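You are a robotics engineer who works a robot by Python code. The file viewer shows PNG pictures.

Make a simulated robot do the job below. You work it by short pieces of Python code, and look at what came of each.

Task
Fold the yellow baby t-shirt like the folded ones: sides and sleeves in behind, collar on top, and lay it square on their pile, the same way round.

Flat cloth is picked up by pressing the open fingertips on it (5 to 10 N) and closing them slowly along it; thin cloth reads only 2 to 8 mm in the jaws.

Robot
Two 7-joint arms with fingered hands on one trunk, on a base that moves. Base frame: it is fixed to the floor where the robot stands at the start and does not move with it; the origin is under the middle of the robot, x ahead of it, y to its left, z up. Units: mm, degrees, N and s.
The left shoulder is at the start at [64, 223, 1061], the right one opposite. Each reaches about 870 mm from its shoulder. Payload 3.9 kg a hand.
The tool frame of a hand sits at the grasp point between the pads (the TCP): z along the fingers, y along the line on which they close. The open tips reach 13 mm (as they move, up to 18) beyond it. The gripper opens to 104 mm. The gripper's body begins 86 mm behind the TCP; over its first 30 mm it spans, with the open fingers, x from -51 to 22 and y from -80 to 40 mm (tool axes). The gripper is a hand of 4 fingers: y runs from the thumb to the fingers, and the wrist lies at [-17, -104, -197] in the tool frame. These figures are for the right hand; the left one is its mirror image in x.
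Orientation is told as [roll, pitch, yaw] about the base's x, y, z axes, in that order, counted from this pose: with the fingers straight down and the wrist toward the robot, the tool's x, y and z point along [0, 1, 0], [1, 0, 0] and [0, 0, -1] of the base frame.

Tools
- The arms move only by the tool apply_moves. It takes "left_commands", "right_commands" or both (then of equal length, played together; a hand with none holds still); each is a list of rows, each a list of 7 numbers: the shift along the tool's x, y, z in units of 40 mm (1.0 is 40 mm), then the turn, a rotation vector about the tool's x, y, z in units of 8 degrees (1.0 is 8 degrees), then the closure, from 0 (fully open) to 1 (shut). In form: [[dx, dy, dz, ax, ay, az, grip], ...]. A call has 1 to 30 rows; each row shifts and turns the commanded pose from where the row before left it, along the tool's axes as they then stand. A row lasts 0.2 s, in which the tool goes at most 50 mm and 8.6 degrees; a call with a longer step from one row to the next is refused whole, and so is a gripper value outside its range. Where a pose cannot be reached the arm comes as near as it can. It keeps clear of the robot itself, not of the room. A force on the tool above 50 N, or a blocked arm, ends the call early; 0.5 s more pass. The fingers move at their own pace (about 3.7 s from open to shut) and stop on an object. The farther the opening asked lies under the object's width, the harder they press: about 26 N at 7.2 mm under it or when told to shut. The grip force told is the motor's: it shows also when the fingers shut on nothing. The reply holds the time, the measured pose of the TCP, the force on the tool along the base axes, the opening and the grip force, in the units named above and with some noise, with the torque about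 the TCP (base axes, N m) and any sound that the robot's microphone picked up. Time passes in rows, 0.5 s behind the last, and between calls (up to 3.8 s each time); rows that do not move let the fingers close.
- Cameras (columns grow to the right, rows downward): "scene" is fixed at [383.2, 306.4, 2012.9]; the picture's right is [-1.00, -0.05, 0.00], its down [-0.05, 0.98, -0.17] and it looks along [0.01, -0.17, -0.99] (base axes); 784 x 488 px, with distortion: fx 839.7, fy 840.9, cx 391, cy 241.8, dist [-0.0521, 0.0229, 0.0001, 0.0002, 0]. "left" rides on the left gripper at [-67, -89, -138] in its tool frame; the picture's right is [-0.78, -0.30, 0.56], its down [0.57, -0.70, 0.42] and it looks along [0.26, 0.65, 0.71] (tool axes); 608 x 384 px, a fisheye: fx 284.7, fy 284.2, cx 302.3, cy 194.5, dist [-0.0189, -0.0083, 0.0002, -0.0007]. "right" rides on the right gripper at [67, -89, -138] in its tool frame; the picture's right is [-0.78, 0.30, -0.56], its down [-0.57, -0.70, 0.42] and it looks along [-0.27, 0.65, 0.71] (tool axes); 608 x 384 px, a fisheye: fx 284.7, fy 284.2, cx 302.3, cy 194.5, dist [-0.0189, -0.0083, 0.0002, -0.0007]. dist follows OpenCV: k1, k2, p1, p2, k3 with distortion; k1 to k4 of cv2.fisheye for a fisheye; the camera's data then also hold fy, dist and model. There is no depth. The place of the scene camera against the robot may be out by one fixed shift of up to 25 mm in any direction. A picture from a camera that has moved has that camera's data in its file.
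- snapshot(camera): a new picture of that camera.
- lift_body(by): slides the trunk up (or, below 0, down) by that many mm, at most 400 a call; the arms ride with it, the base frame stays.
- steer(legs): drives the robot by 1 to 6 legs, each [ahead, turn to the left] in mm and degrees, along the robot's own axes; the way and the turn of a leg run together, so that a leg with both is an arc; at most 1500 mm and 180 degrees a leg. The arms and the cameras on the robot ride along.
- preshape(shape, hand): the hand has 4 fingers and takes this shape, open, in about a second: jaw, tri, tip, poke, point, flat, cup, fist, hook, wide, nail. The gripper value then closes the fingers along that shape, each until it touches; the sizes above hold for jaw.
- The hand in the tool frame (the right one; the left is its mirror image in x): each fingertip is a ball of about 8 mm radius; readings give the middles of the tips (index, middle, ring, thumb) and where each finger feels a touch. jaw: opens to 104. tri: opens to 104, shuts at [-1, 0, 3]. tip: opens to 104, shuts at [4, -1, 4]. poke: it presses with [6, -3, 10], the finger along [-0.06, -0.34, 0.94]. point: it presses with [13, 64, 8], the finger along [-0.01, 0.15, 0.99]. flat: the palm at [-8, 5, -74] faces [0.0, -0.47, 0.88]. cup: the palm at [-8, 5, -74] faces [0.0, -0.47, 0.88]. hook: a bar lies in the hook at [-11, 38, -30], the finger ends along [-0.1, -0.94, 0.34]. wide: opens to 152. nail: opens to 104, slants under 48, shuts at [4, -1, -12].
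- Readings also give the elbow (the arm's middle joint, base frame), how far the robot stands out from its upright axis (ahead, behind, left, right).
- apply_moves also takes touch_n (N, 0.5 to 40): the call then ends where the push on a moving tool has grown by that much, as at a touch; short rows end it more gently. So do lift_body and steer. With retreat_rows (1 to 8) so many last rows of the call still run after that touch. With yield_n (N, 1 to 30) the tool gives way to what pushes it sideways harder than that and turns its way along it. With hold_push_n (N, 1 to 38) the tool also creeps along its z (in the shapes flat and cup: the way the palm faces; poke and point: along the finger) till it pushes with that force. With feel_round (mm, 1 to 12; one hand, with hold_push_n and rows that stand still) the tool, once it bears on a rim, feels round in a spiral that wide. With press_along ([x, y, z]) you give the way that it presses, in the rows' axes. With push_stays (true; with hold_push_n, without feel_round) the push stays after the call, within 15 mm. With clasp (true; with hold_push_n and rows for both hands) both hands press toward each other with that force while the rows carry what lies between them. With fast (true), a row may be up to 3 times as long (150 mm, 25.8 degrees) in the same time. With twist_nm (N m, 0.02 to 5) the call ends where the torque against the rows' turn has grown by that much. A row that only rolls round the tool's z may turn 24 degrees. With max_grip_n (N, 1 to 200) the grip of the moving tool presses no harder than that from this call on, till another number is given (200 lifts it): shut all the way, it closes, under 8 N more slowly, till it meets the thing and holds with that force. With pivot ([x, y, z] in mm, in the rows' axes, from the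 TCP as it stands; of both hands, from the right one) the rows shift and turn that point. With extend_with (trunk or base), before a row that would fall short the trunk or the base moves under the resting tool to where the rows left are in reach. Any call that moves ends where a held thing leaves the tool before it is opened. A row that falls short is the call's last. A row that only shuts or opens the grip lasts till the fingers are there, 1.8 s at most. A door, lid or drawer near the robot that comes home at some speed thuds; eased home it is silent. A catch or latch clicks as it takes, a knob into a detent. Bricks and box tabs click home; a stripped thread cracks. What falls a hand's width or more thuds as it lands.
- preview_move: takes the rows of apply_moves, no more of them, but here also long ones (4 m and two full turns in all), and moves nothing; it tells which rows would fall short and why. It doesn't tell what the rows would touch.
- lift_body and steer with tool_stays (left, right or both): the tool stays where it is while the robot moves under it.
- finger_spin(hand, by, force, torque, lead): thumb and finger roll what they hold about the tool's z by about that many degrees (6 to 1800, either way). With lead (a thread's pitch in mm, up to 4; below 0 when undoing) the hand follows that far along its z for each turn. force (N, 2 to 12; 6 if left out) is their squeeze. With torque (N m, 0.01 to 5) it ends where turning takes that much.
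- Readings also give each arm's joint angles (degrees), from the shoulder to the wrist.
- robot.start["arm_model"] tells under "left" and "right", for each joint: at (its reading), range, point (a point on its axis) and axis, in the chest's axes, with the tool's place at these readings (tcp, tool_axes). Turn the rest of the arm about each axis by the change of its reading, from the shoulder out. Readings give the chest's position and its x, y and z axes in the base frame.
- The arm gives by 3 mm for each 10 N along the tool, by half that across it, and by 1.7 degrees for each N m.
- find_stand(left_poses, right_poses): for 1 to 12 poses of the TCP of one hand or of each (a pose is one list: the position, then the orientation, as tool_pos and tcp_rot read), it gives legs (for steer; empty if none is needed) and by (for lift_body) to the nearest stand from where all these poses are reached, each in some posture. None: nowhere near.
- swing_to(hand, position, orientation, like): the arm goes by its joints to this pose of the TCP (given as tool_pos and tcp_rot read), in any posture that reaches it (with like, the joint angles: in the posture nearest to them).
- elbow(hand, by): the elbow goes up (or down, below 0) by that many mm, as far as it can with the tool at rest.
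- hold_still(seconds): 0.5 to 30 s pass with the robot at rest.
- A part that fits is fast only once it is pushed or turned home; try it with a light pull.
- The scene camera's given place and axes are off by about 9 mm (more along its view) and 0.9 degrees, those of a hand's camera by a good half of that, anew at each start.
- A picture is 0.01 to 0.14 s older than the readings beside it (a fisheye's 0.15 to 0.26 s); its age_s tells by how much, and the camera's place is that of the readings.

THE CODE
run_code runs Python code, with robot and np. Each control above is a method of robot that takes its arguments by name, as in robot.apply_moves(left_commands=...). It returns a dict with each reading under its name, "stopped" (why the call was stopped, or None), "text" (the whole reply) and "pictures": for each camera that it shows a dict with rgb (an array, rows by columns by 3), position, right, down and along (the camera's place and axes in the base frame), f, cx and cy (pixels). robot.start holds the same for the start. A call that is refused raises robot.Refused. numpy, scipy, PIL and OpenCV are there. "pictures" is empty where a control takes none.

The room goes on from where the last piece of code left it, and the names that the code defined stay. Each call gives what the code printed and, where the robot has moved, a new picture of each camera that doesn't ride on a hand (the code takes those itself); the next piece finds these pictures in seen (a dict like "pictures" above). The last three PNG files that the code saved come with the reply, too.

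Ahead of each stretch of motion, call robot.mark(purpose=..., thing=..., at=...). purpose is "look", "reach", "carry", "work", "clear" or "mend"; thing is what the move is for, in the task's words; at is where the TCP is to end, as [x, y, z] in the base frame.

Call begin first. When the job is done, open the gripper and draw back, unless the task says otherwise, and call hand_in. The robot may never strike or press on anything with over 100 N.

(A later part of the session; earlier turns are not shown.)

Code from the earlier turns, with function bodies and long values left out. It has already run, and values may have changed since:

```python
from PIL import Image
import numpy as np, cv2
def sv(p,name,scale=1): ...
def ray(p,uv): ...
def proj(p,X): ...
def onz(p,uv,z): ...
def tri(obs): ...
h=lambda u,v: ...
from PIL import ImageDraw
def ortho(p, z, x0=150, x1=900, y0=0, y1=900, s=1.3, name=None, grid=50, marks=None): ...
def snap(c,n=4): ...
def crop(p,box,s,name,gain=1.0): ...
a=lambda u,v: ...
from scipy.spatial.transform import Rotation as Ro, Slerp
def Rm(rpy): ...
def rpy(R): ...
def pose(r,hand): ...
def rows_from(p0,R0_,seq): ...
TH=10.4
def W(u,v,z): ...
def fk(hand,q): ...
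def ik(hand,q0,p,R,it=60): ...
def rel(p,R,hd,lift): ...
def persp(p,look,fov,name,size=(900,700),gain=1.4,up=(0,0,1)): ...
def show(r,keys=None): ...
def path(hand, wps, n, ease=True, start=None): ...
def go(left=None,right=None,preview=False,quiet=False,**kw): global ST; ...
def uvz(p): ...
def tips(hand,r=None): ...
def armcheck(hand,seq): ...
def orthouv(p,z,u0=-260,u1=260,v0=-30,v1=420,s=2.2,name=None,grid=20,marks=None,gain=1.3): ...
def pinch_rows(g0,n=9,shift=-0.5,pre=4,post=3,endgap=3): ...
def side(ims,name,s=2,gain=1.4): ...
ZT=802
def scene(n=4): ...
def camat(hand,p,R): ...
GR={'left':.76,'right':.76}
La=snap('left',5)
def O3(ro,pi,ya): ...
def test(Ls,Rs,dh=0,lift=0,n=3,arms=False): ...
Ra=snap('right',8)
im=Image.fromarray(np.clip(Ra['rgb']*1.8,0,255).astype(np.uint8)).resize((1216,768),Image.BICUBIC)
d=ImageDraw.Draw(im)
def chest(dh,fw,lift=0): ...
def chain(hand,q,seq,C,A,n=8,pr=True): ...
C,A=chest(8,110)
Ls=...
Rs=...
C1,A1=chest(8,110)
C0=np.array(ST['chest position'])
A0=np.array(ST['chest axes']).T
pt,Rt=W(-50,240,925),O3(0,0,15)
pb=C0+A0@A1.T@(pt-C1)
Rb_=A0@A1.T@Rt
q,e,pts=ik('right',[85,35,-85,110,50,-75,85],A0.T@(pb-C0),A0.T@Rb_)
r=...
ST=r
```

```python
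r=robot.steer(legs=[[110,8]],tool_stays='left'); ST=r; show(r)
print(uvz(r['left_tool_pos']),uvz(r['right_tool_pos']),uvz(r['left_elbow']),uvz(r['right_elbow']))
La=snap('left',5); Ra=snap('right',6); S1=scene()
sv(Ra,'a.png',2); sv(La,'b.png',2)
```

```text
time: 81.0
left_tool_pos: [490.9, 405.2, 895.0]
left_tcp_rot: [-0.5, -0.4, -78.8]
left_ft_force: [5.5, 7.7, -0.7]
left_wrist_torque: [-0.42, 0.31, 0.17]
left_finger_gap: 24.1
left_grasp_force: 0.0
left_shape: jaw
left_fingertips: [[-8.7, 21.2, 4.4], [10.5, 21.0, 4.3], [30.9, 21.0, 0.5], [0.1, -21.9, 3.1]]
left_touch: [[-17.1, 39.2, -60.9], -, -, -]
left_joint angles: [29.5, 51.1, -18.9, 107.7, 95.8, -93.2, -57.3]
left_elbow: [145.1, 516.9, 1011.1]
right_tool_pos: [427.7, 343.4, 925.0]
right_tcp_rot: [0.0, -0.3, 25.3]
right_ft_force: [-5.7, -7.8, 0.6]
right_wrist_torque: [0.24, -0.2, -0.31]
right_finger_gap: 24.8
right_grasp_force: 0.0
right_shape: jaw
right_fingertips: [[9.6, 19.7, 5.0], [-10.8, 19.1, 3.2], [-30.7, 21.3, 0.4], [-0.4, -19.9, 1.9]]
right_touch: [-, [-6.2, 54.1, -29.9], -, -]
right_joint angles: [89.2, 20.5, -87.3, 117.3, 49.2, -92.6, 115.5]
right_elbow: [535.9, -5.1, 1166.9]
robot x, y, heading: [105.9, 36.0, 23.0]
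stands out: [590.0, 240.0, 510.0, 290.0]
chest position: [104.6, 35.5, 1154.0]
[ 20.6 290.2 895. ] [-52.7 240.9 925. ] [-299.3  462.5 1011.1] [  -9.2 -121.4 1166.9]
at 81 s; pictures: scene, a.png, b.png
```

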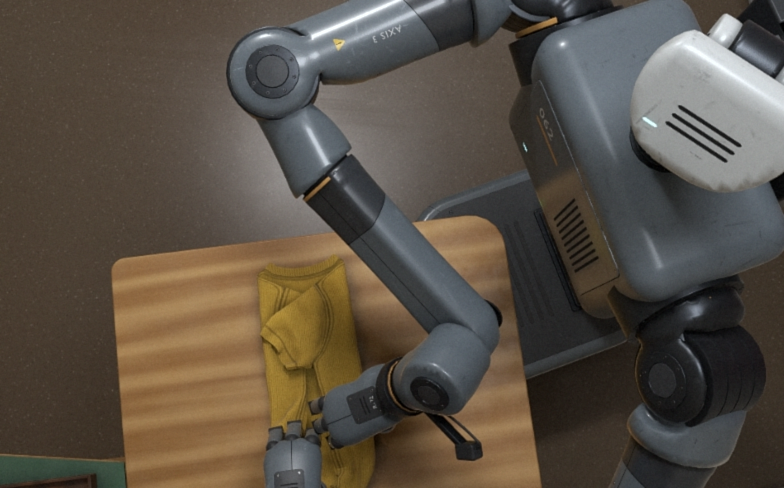

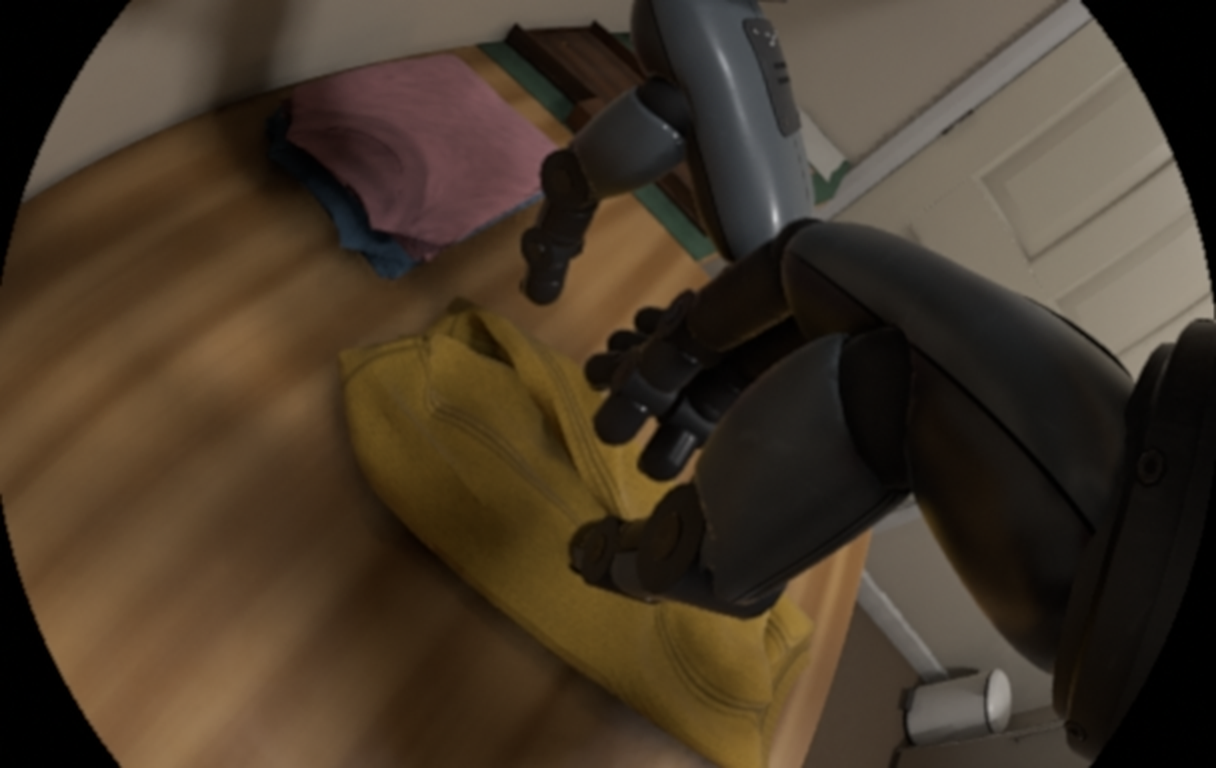

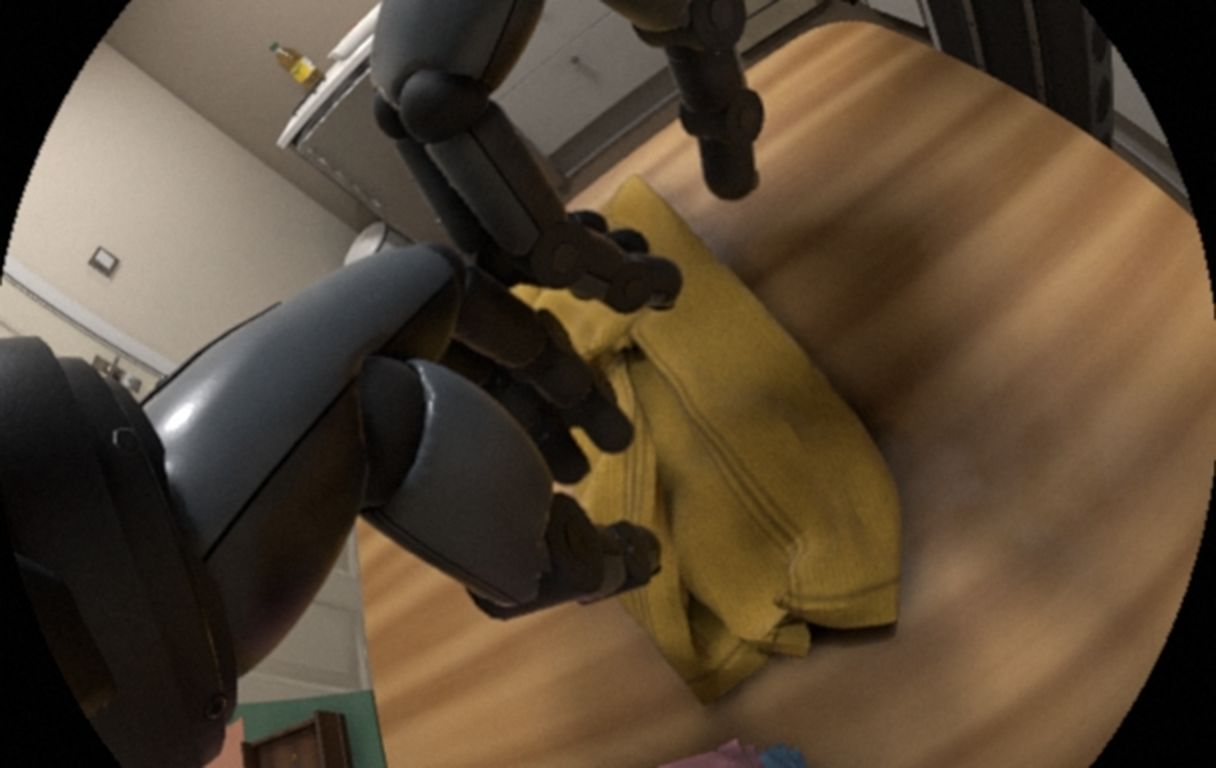

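```python
for k,o in {'near corner':[(La,h(895,623)),(Ra,h(339,352))],'far corner':[(La,h(706,703)),(Ra,h(458,298))],'kink':[(La,h(800,548)),(Ra,h(432,403))],'hem mid':[(La,h(785,605)),(Ra,h(425,342))]}.items():
    X,e=tri(o); print(k,uvz(X),e)
lp=path('left',[(W(54,320,872),[0,0,TH-90],.71)],5)
r=go(lp,None,quiet=True); print(r['stopped'],uvz(r['left_tool_pos']),r['left_ft_force'],r['right_ft_force'],uvz(r['left_elbow']),uvz(r['right_tool_pos']))
def caps(hand,p,R,g,elbow=None):
    t=52*(1-g)+8; pip=40+0.33*(t-8)*(1 if t<30 else 1.0)
    c=[]
    for x0,x1 in ((9,12),(-11,-11),(-31,-36)):
        c+=[((x0,t,3),(x1,pip,-28),11),((x1,pip,-28),(x1,26,-75),12)]
    c+=[((0,-t,3),(0,-t-12,-15),11),((0,-t-12,-15),(0,-min(t+22,55),-40),13),((0,-min(t+22,55),-40),(0,-32,-85),19)]
    for x in (4,-13,-30): c+=[((x,20,-82),(x*.6-6,-48,-135),22)]
    c+=[((-17,-62,-148),(-17,-80,-168),38),((-17,-95,-187),(-17,-118,-215),48),((67,-89,-138),(70,-96,-146),22),((67,-89,-138),(15,-75,-160),12)]
    m=np.array([-1 if hand=='left' else 1,1,1])
    out=[(p+R@(np.array(a)*m),p+R@(np.array(b)*m),r_) for a,b,r_ in c]
    if elbow is not None: out.append((p+R@(np.array([-17,-104,-197])*m),np.array(elbow,float),44))
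    return out
def samp(cs):
    P=[];Rr=[];I=[]
    for i,(a,b,r_) in enumerate(cs):
        n=max(2,int(np.linalg.norm(b-a)/6)); P.append(np.linspace(a,b,n)); Rr+= [r_]*n; I+=[i]*n
    return np.vstack(P),np.array(Rr),np.array(I)
def clear(lp,rp,verbose=False):
    C=np.array(ST['chest position']); A=np.array(ST['chest axes']).T
    ql,qr=ST['left_joint angles'],ST['right_joint angles']; res=[]
    n=len(lp or rp)
    lp=lp or [(*pose(ST,'left'),GR['left'])]*n; rp=rp or [(*pose(ST,'right'),GR['right'])]*n
    for (pl,Rl,gl),(pr,Rr_,gr) in zip(lp,rp):
        ql,el,ptl=ik('left',ql,A.T@(pl-C),A.T@Rl); qr,er,ptr=ik('right',qr,A.T@(pr-C),A.T@Rr_)
        Pl,rl,il=samp(caps('left',pl,Rl,gl,C+A@ptl[3])); Pr,rr,ir=samp(caps('right',pr,Rr_,gr,C+A@ptr[3]))
        D=np.linalg.norm(Pl[:,None]-Pr[None],axis=2)-rl[:,None]-rr[None]; i,j=np.unravel_index(D.argmin(),D.shape)
        P=uvz(np.vstack([Pl,Pr])); rad=np.r_[rl,rr]
        wall=(558-P[:,1]-rad).min(); dv=np.maximum(325-P[:,1],0); dz=np.maximum(1214-P[:,2],0); shelf=(np.hypot(dv,dz)-rad).min()
        res.append((D.min(),il[i],ir[j],wall,shelf,558-uvz(C+A@ptl[3])[1]-60,min((C+A@ptl[3])[2],(C+A@ptr[3])[2])-60-802,max(el,er)))
    res=np.array(res)
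    if verbose: print(res.round())
    k=res[:,0].argmin(); print('hands %.0f (row %d, parts %d/%d)  wall %.0f  shelf %.0f  elbow-wall %.0f  elbow-table %.0f  ikerr %.0f'%(res[k,0],k,res[k,1],res[k,2],res[:,3].min(),res[:,4].min(),res[:,5].min(),res[:,6].min(),res[:,7].max()))
    return res
clear([(W(20.6,290.2,895),O3(0,0,-89),.76)],[(W(-52.7,240.9,925),O3(0,0,15),.76)])
for ry,ru in ((15,-38),(15,-42),(0,-42),(30,-42)):
    rp=path('right',[(W(ru-12,315,880),O3(0,0,ry),.72),(W(ru,328,820),O3(0,0,ry),.72)],8); lp=path('left',[(W(54,322,820),O3(0,0,-90),.71)],8)
    print(ry,ru,end=' '); clear(lp,rp)
La=snap('left',5); Ra=snap('right',6)
crop(La,(260,150,470,340),6,'a.png',1.6); crop(Ra,(140,110,340,300),6,'b.png',2.0)
```

```text
near corner [-36.1 356.9 826.8] [0.2, 0.2]
far corner [ 43.7 348.7 820.3] [1.7, 1.7]
kink [-16.5 311.2 825.1] [1.7, 1.7]
hem mid [ -6.4 333.1 842.2] [0.5, 0.5]
None [ 53.  317.  872.3] [0.2, -0.3, 0.0] [0.0, 0.0, -0.1] [-277.4  454.5 1013. ] [-50.1 242.1 925.3]
hands -2 (row 0, parts 1/3)  wall 50  shelf 56  elbow-wall 34  elbow-table 149  ikerr 0
15 -38 hands 7 (row 5, parts 16/14)  wall 60  shelf 76  elbow-wall 44  elbow-table 136  ikerr 0
15 -42 hands 7 (row 5, parts 16/14)  wall 60  shelf 76  elbow-wall 44  elbow-table 136  ikerr 0
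0 -42 hands -20 (row 5, parts 16/14)  wall 60  shelf 65  elbow-wall 44  elbow-table 136  ikerr 0
30 -42 hands 15 (row 3, parts 9/5)  wall 60  shelf 83  elbow-wall 44  elbow-table 136  ikerr 0
at 82 s; pictures: scene, a.png, b.png
```

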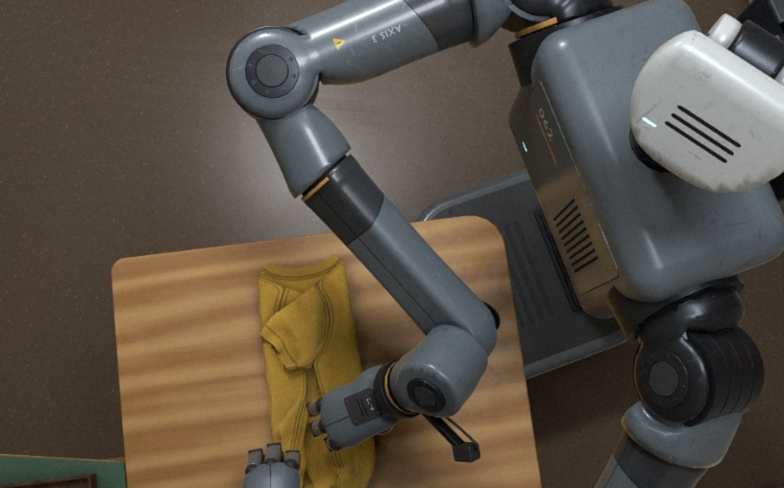

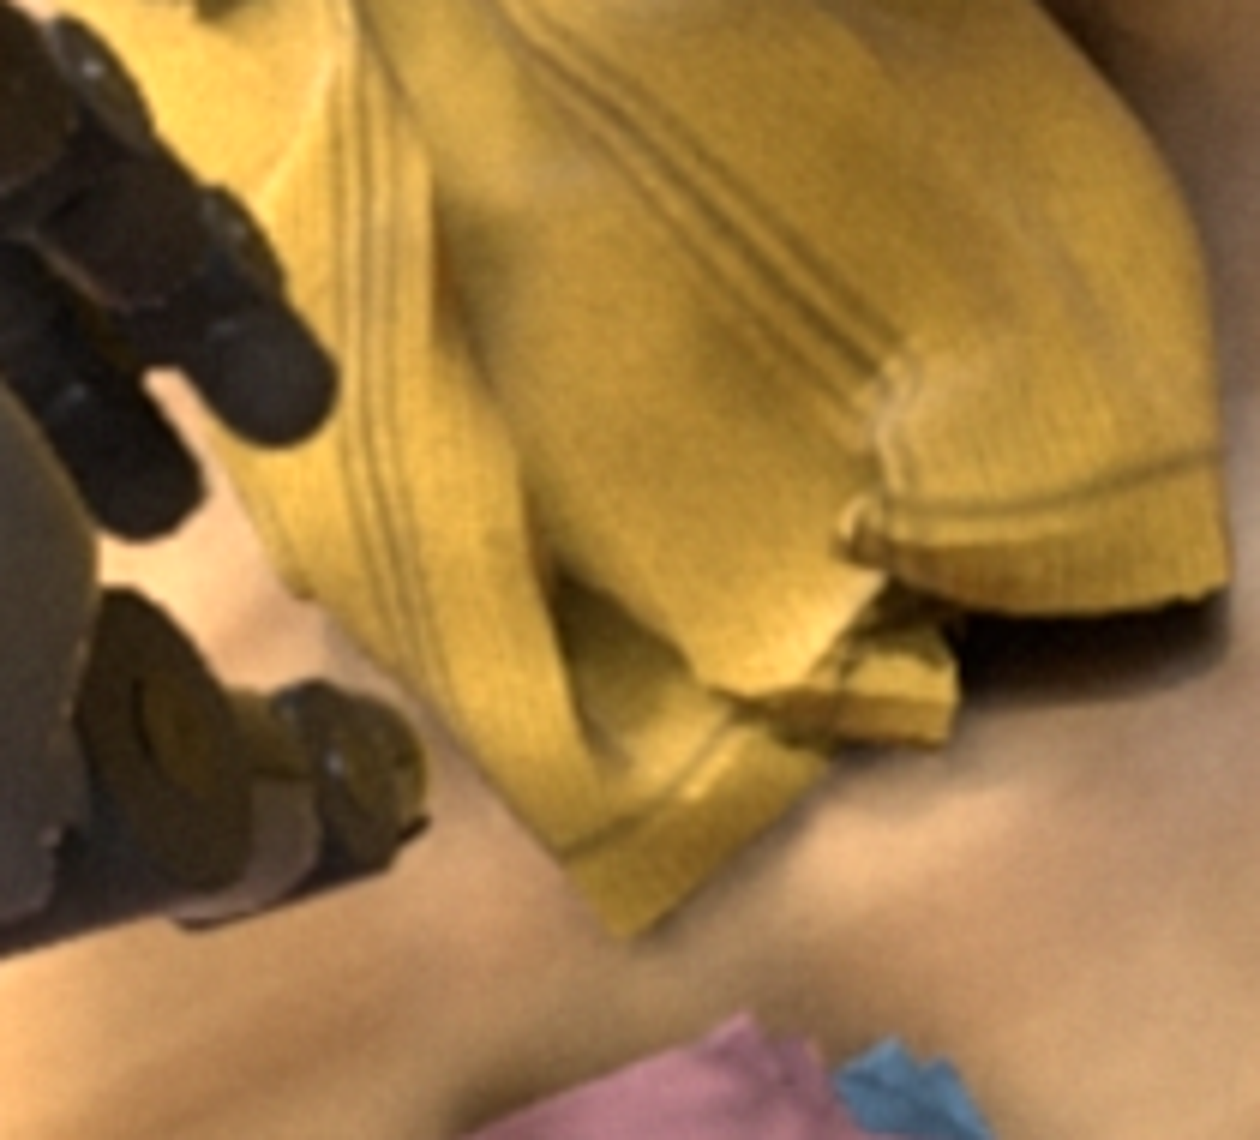

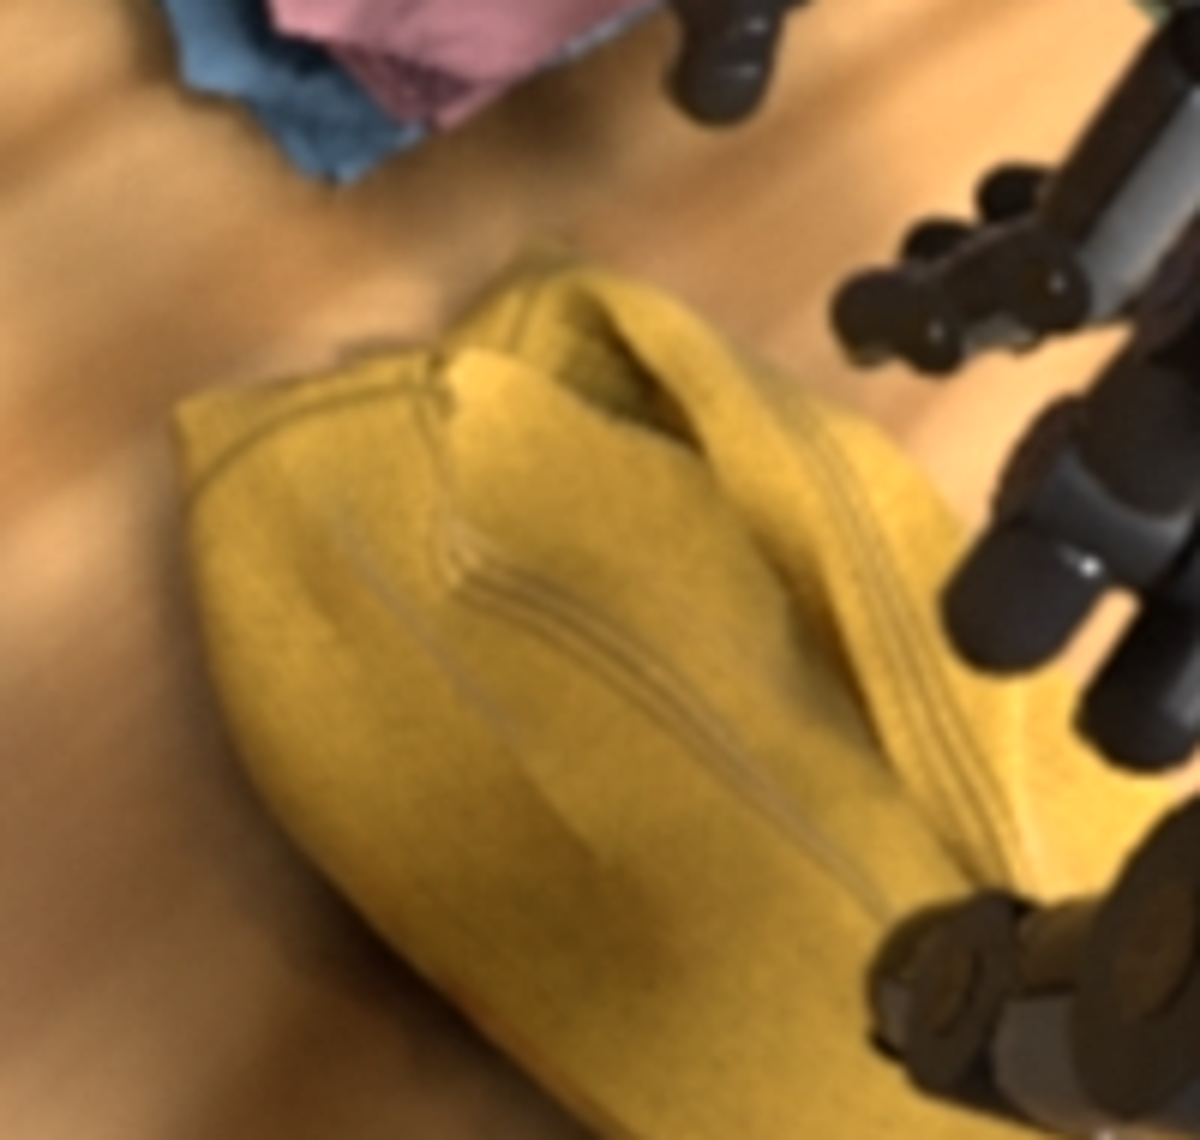

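```python
rp=path('right',[(W(-54,305,895),O3(0,-10,32),.74),(W(-42,331,850),O3(0,-10,32),.73)],8); lp=path('left',[(W(52,324,856),O3(0,0,-90),.71)],8)
clear(lp,rp); go(lp,rp,preview=True)
clear([(W(51,325,817),O3(0,0,-90),.71)],[(W(-41,332,820),O3(0,-10,32),.73)])
# clearance of the left thumb to the pile
cs=caps('left',W(51,325,817),O3(0,0,-90),.71); print([ (uvz(a).round().tolist(),r_) for a,b,r_ in cs[6:10]])
print(uvz(tri([(La,(260+743/6-.5,150+1015/6-.5)),(Ra,(140+435/6-.5,110+130/6-.5))])[0]),uvz(tri([(La,(260+893/6-.5,150+1040/6-.5)),(Ra,(140+340/6-.5,110+185/6-.5))])[0]))
```

```text
hands 18 (row 5, parts 1/5)  wall 60  shelf 80  elbow-wall 44  elbow-table 147  ikerr 0
every row is in reach
left_commands max step 2.7390614593859737 0.08315130883517133
right_commands max step 19.284852542361122 4.649053776082564
hands 19 (row 0, parts 9/5)  wall 67  shelf 134  elbow-wall 51  elbow-table 135  ikerr 0
[([51.0, 348.0, 814.0], 11), ([51.0, 360.0, 832.0], 13), ([51.0, 370.0, 857.0], 19), ([47.0, 305.0, 899.0], 22)]
[ 32.9 371.8 834.8] [ 24.  379.5 814.4]
at 82 s; pictures: scene
```

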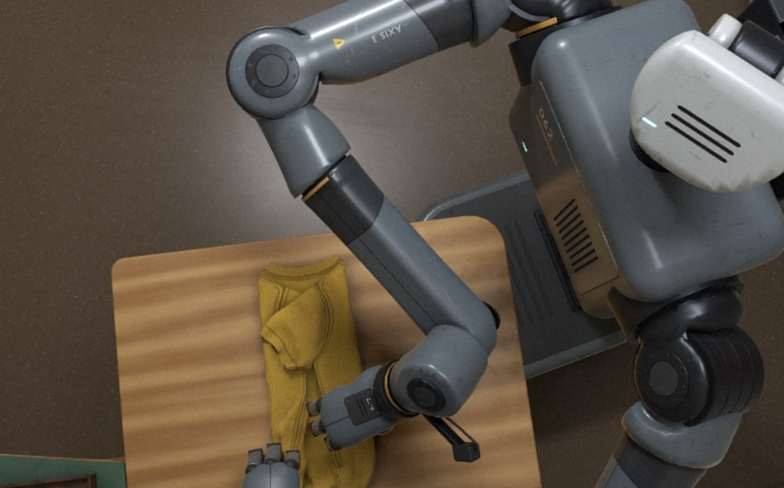

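```python
lp=path('left',[(W(51,320,856),O3(0,4,-90),.71)],8)
r=go(lp,rp,quiet=True); print(r['stopped'],uvz(r['left_tool_pos']),uvz(r['right_tool_pos']),r['left_ft_force'],r['right_ft_force'])
La=snap('left',4); Ra=snap('right',4)
mk=list(uvz(tips('left')))+list(uvz(tips('right'))); print(np.array(mk))
orthouv(La,818,name='a.png',u0=-100,u1=120,v0=220,v1=410,s=4.5,marks=mk,gain=1.6); orthouv(Ra,818,name='b.png',u0=-100,u1=120,v0=220,v1=410,s=4.5,marks=mk,gain=2)
```

```text
None [ 51.5 320.3 856.8] [-42.9 331.3 850.5] [0.0, -0.1, 0.1] [0.0, -0.1, 0.1]
[[ 43.  298.7 850.9]
 [ 62.5 297.6 851.4]
 [ 82.6 297.3 855.5]
 [ 52.1 344.7 856. ]
 [-29.7 350.1 849.9]
 [-17.9 333.4 850.2]
 [ -7.8 316.7 854.2]
 [-60.4 319.6 844.3]]
at 85 s; pictures: scene, a.png, b.png
```

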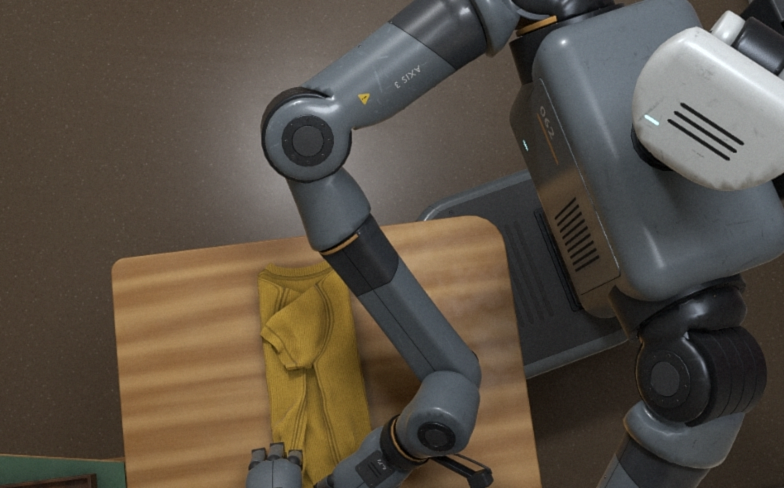

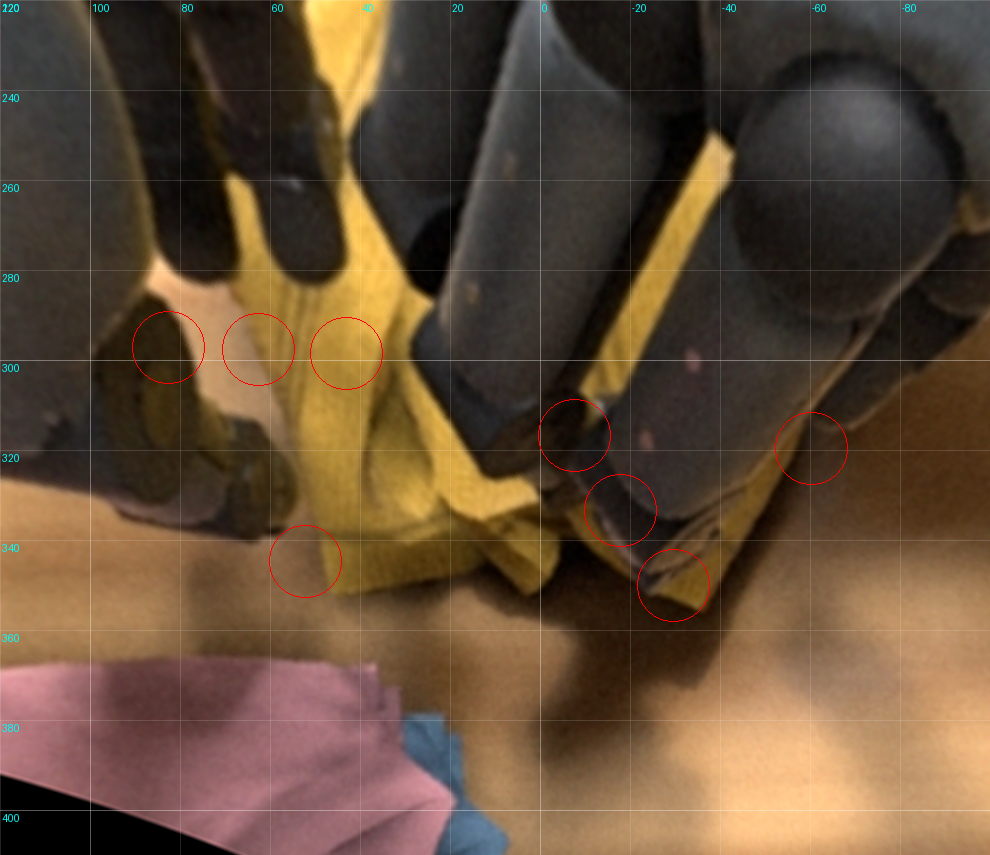

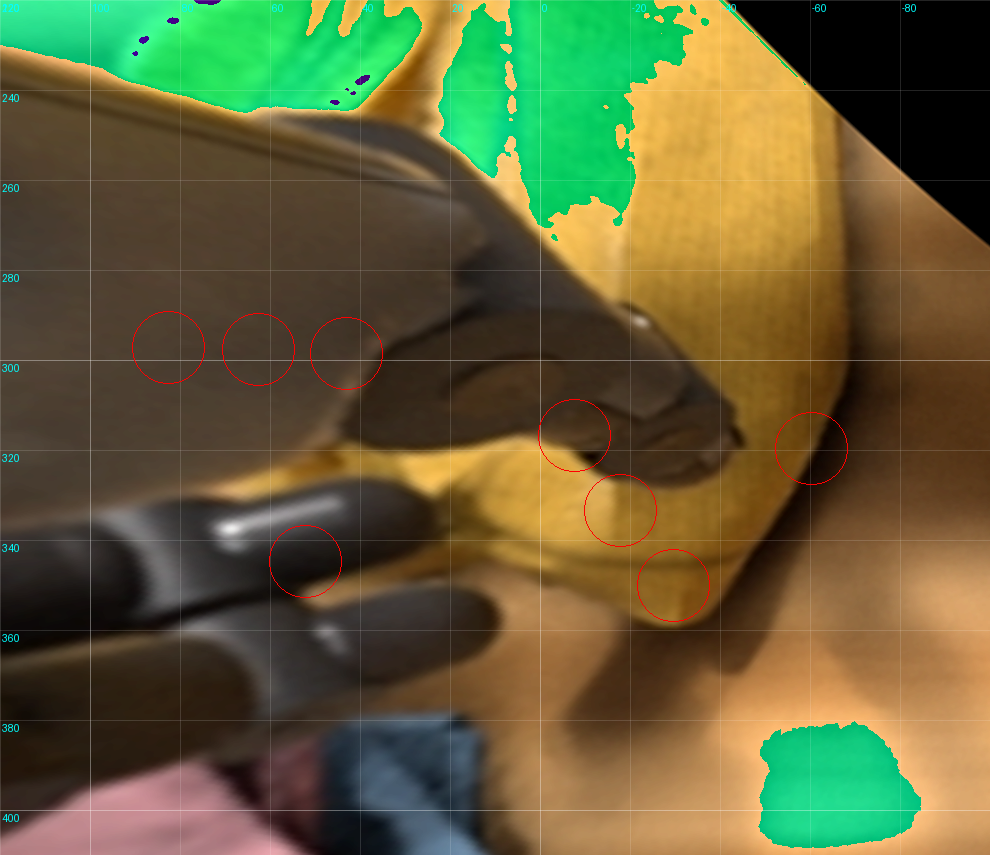

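```python
lp=path('left',[(W(45,320,840),O3(0,4,-90),.71),(W(45,320,813),O3(0,4,-90),.71)],9,ease=False)
rp=path('right',[(W(-44,331,836),O3(0,-10,32),.73),(W(-44,331,814),O3(0,-10,32),.73)],9,ease=False)
clear(lp,rp)
r=go(lp,rp,touch_n=2.5,quiet=True); print(r['stopped'],uvz(r['left_tool_pos']),uvz(r['right_tool_pos']),r['left_ft_force'],r['right_ft_force'],r.get('left_touch'),r.get('right_touch'))
La=snap('left',2); Ra=snap('right',2)
r=robot.apply_moves(left_commands=pinch_rows(.71,n=8,shift=0),right_commands=pinch_rows(.73,n=8,shift=0),hold_push_n=5); ST=r; GR={'left':1.0,'right':1.0}; show(r)
Lb=snap('left',3); Rb=snap('right',3)
side([La['rgb'][150:384,220:460],Lb['rgb'][150:384,220:460]],'a.png',3.2,1.6)
side([Ra['rgb'][120:354,130:370],Rb['rgb'][120:354,130:370]],'b.png',3.2,1.9)
print(uvz(tips('left')),uvz(tips('right')))
```

```text
hands 19 (row 8, parts 9/5)  wall 61  shelf 91  elbow-wall 45  elbow-table 139  ikerr 0
stopped in row 9 (left hand): the force on the tool changed by as much as was asked; the commanded pose now lies on the row's line, as far along as the tool got [ 44.8 320.4 819.9] [-44.4 331.3 819.2] [-0.1, 0.1, 0.7] [0.0, 0.0, 0.3] None None
time: 93.0
left_tool_pos: [508.9, 438.3, 816.6]
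left_tcp_rot: [-0.1, 4.0, -79.3]
left_ft_force: [-0.1, -1.2, 5.3]
left_mean force: [0.15, -0.77, 4.36]
left_wrist_torque: [-0.02, 0.03, 0.02]
left_finger_gap: 2.2
left_grasp_force: 26.3
left_shape: jaw
left_fingertips: [[-8.4, 9.2, 3.5], [11.1, 8.8, 2.8], [30.6, 4.8, 0.1], [0.6, -3.8, 0.5]]
left_joint angles: [30.2, 47.2, -26.3, 95.7, 86.9, -89.2, -68.1]
left_elbow: [157.9, 505.1, 1003.1]
right_tool_pos: [420.1, 434.7, 814.5]
right_tcp_rot: [0.1, -10.3, 42.7]
right_ft_force: [0.9, 0.5, 4.9]
right_mean force: [0.46, 0.25, 4.36]
right_wrist_torque: [-0.01, -0.04, 0.04]
right_finger_gap: 4.0
right_grasp_force: 26.1
right_shape: jaw
right_fingertips: [[6.3, 8.3, 3.1], [-10.8, 11.2, 3.1], [-29.3, 5.7, 0.8], [-0.1, -1.6, 0.2]]
right_joint angles: [83.9, 4.6, -104.1, 93.1, 26.4, -70.6, 111.6]
right_elbow: [495.1, 47.1, 1116.0]
left joints allow a turn about the tool's z of: [130.0, -60.0]
right joints allow a turn about the tool's z of: [40.0, -110.0]
robot x, y, heading: [105.9, 36.0, 23.0]
stands out: [620.0, 240.0, 490.0, 300.0]
chest position: [104.0, 34.6, 1160.1]
[[ 36.  310.6 812.5]
 [ 55.5 311.  813.2]
 [ 74.9 314.9 816.1]
 [ 44.9 323.4 816.4]] [[-39.7 342.  812.9]
 [-28.1 329.1 813.4]
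 [-23.2 310.4 814.7]
 [-44.9 331.1 814. ]]
at 93 s; pictures: scene, a.png, b.png
```

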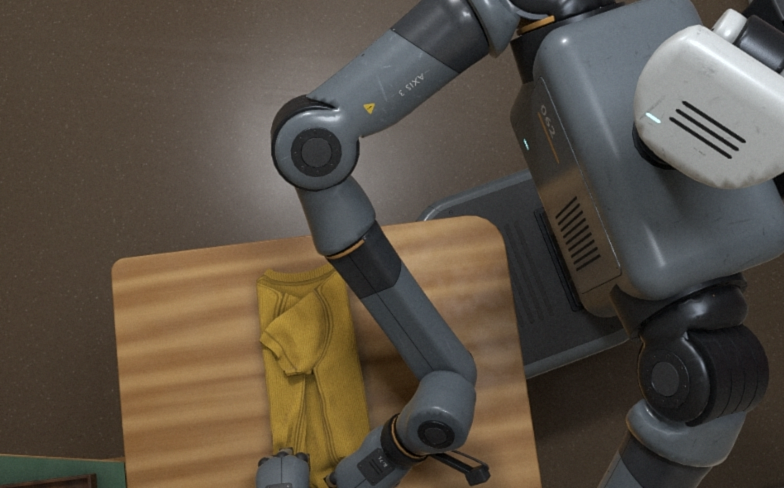

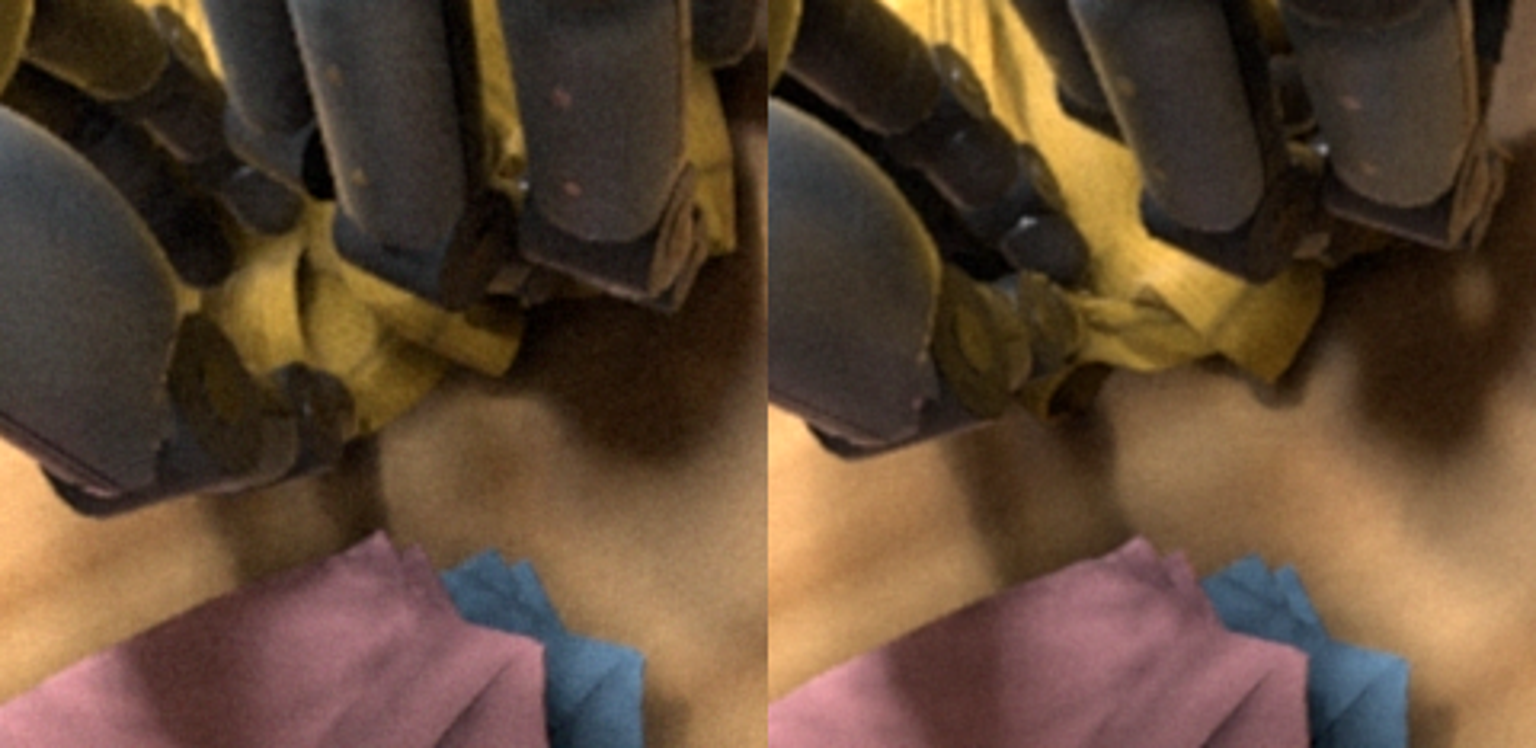

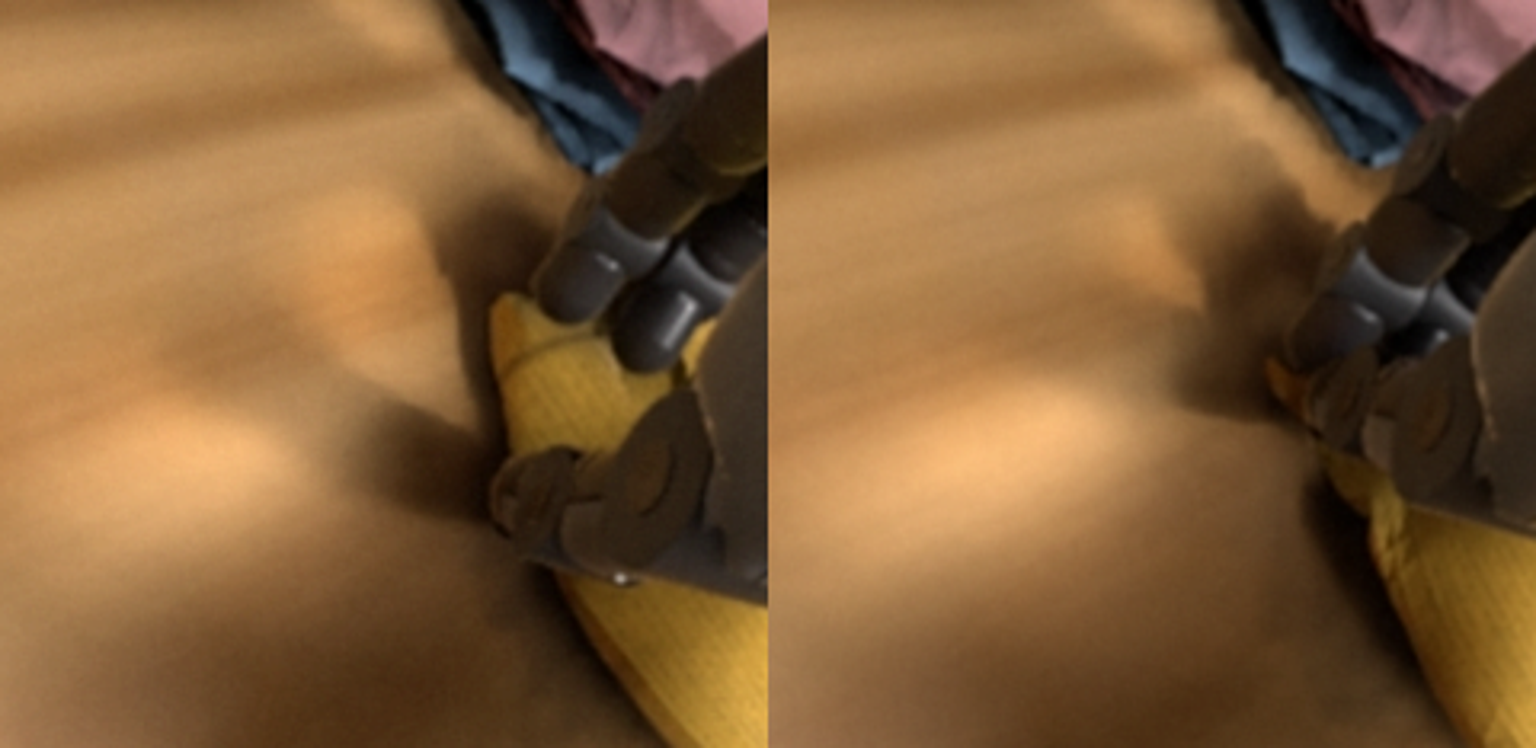

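```python
lp=path('left',[(W(55,317,850),O3(0,2,-90),1),(W(82,310,882),O3(0,0,-90),1)],8)
rp=path('right',[(W(-46,328,848),O3(0,-10,32),1),(W(-52,318,880),O3(0,-10,32),1)],8)
clear(lp,rp)
r=go(lp,rp,quiet=True); print(r['stopped'],uvz(r['left_tool_pos']),uvz(r['right_tool_pos']),r['left_ft_force'],r['right_ft_force'],r['left_finger_gap'],r['right_finger_gap'])
La=snap('left',5); Ra=snap('right',5); S1=scene()
crop(La,(200,80,560,384),3.5,'a.png',1.5); sv(Ra,'b.png',2); orthouv(S1,ZT,name='c.png',u0=-140,u1=160,v1=360,s=2.4)
```

```text
hands 19 (row 0, parts 8/5)  wall 65  shelf 69  elbow-wall 49  elbow-table 143  ikerr 0
None [ 82.3 310.5 879.6] [-50.9 318.6 877.2] [-0.2, -0.2, 0.2] [0.3, 0.0, -0.3] 2.2 2.9
at 95 s; pictures: scene, a.png, b.png, c.png
```

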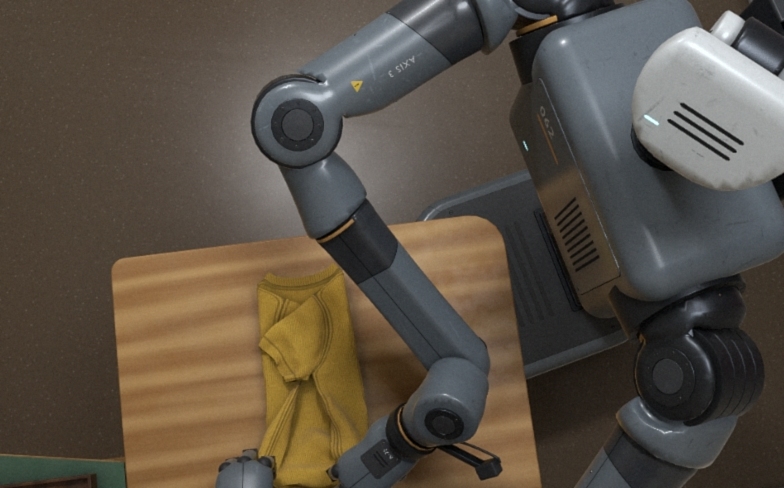

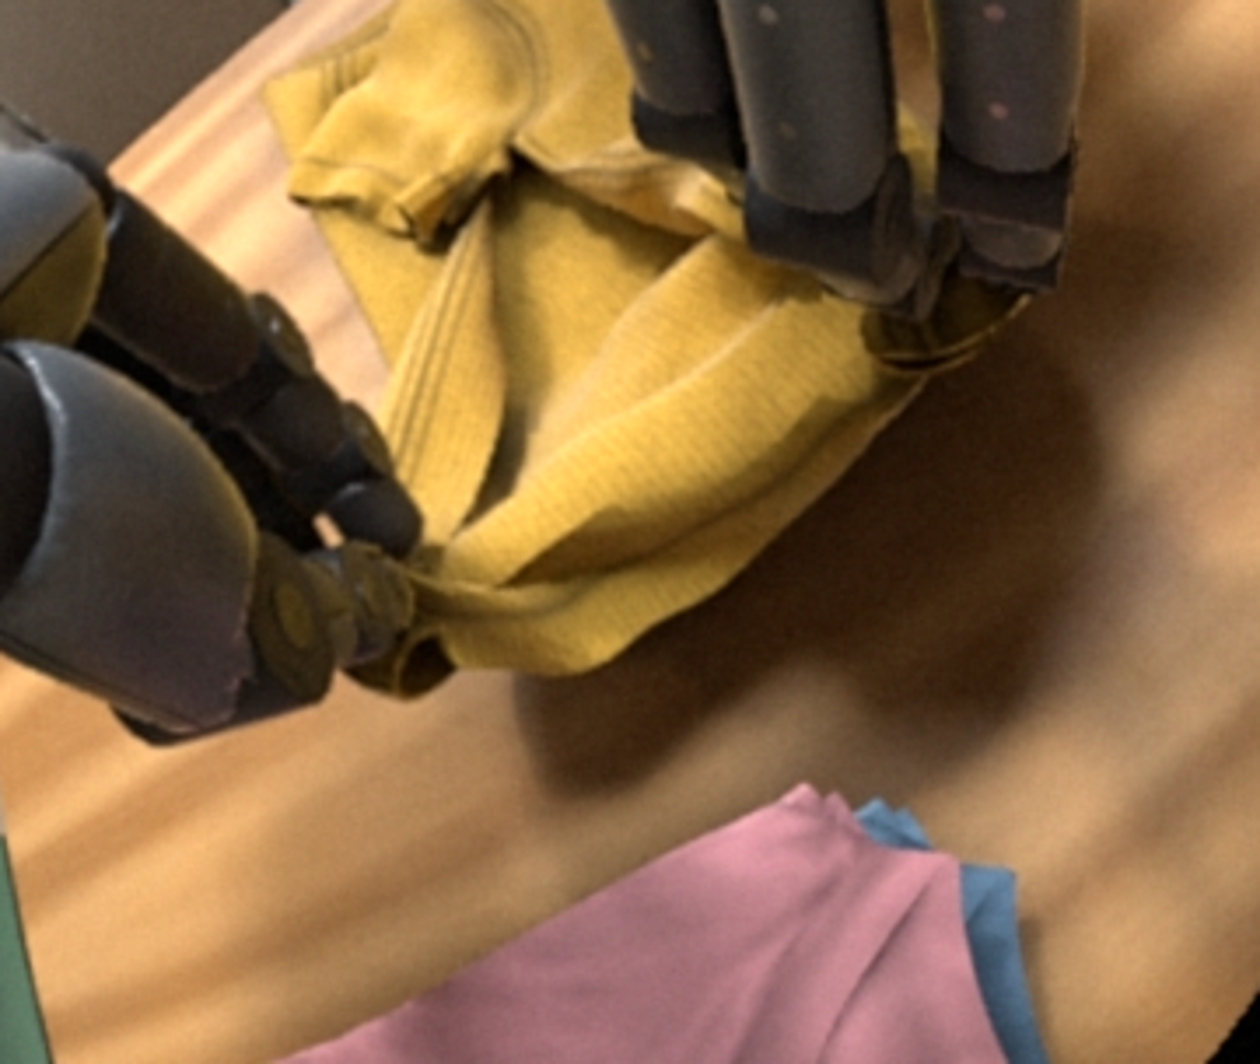

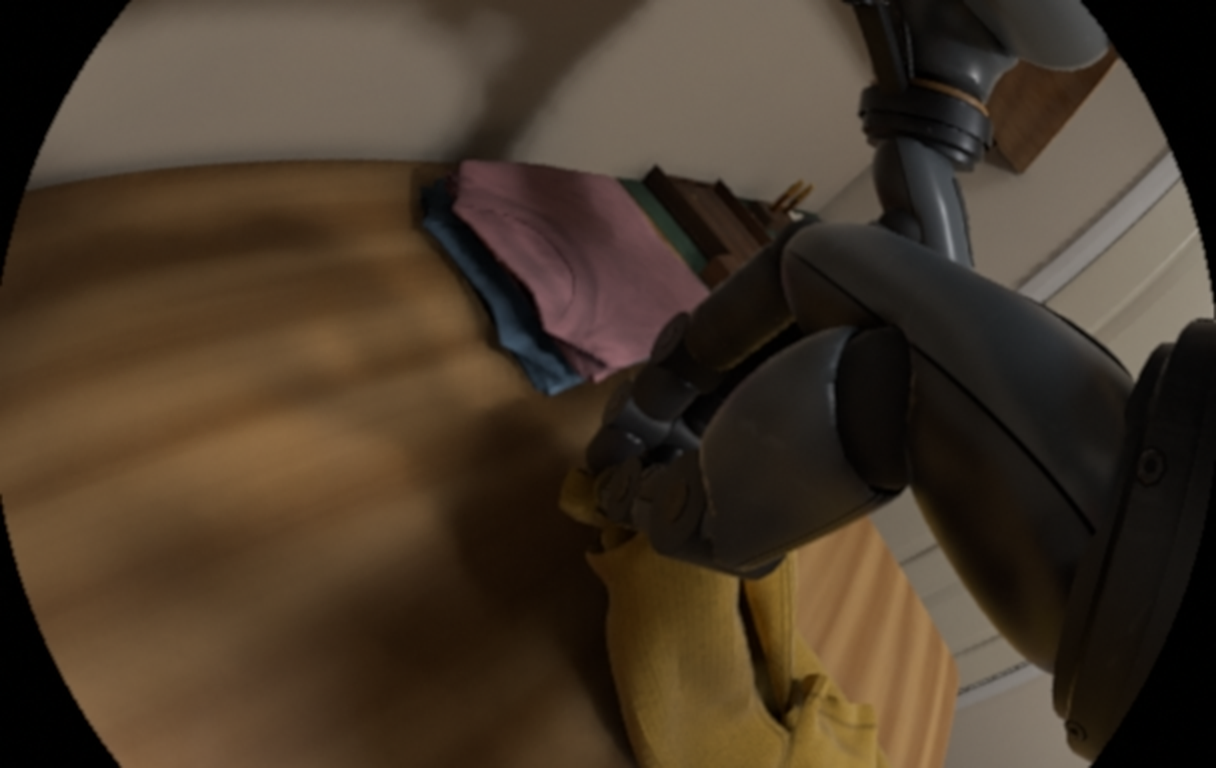

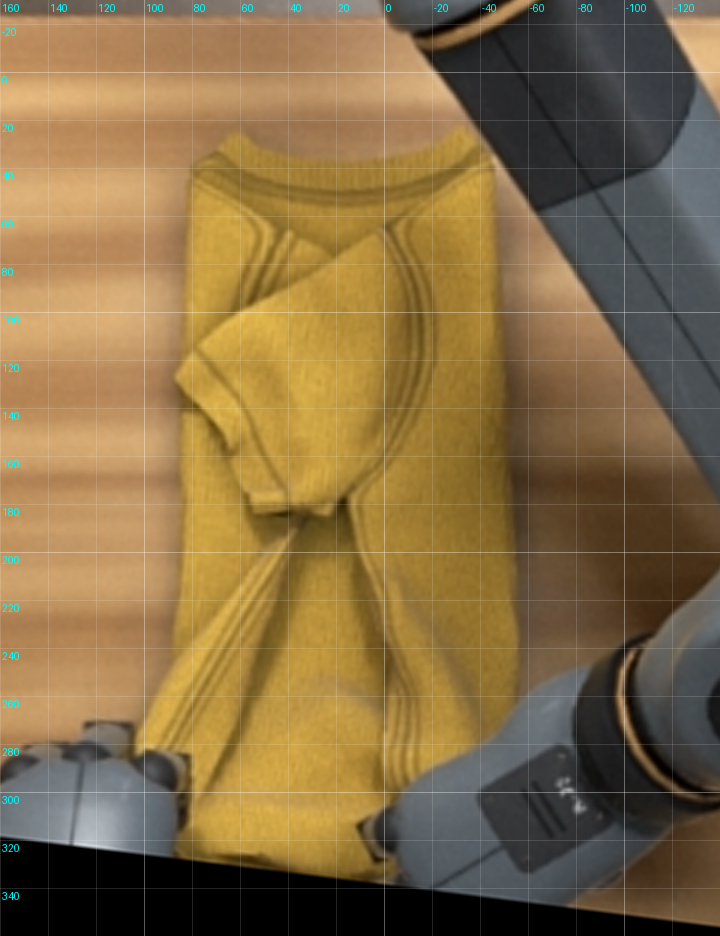

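```python
lp=path('left',[(W(66,296,912),O3(0,0,-90),1)],8)
rp=path('right',[(W(-55,332,848),O3(0,-10,32),1),(W(-55,339,822),O3(0,-10,32),1)],8)
clear(lp,rp)
r=go(lp,rp,quiet=True); print(r['stopped'],uvz(r['left_tool_pos']),uvz(r['right_tool_pos']),r['left_ft_force'],r['right_ft_force'],r['left_finger_gap'],r['right_finger_gap'])
La=snap('left',5); Ra=snap('right',5); S1=scene()
crop(La,(200,80,560,384),3.5,'a.png',1.5); sv(Ra,'b.png',2); orthouv(S1,ZT,name='c.png',u0=-140,u1=160,v1=360,s=2.4)
```

```text
hands 53 (row 3, parts 0/5)  wall 66  shelf 39  elbow-wall 50  elbow-table 162  ikerr 0
None [ 65.8 296.3 912.2] [-54.9 338.4 821.6] [-0.2, -0.1, -0.5] [0.4, 0.1, 0.6] 2.2 2.9
at 97 s; pictures: scene, a.png, b.png, c.png
```

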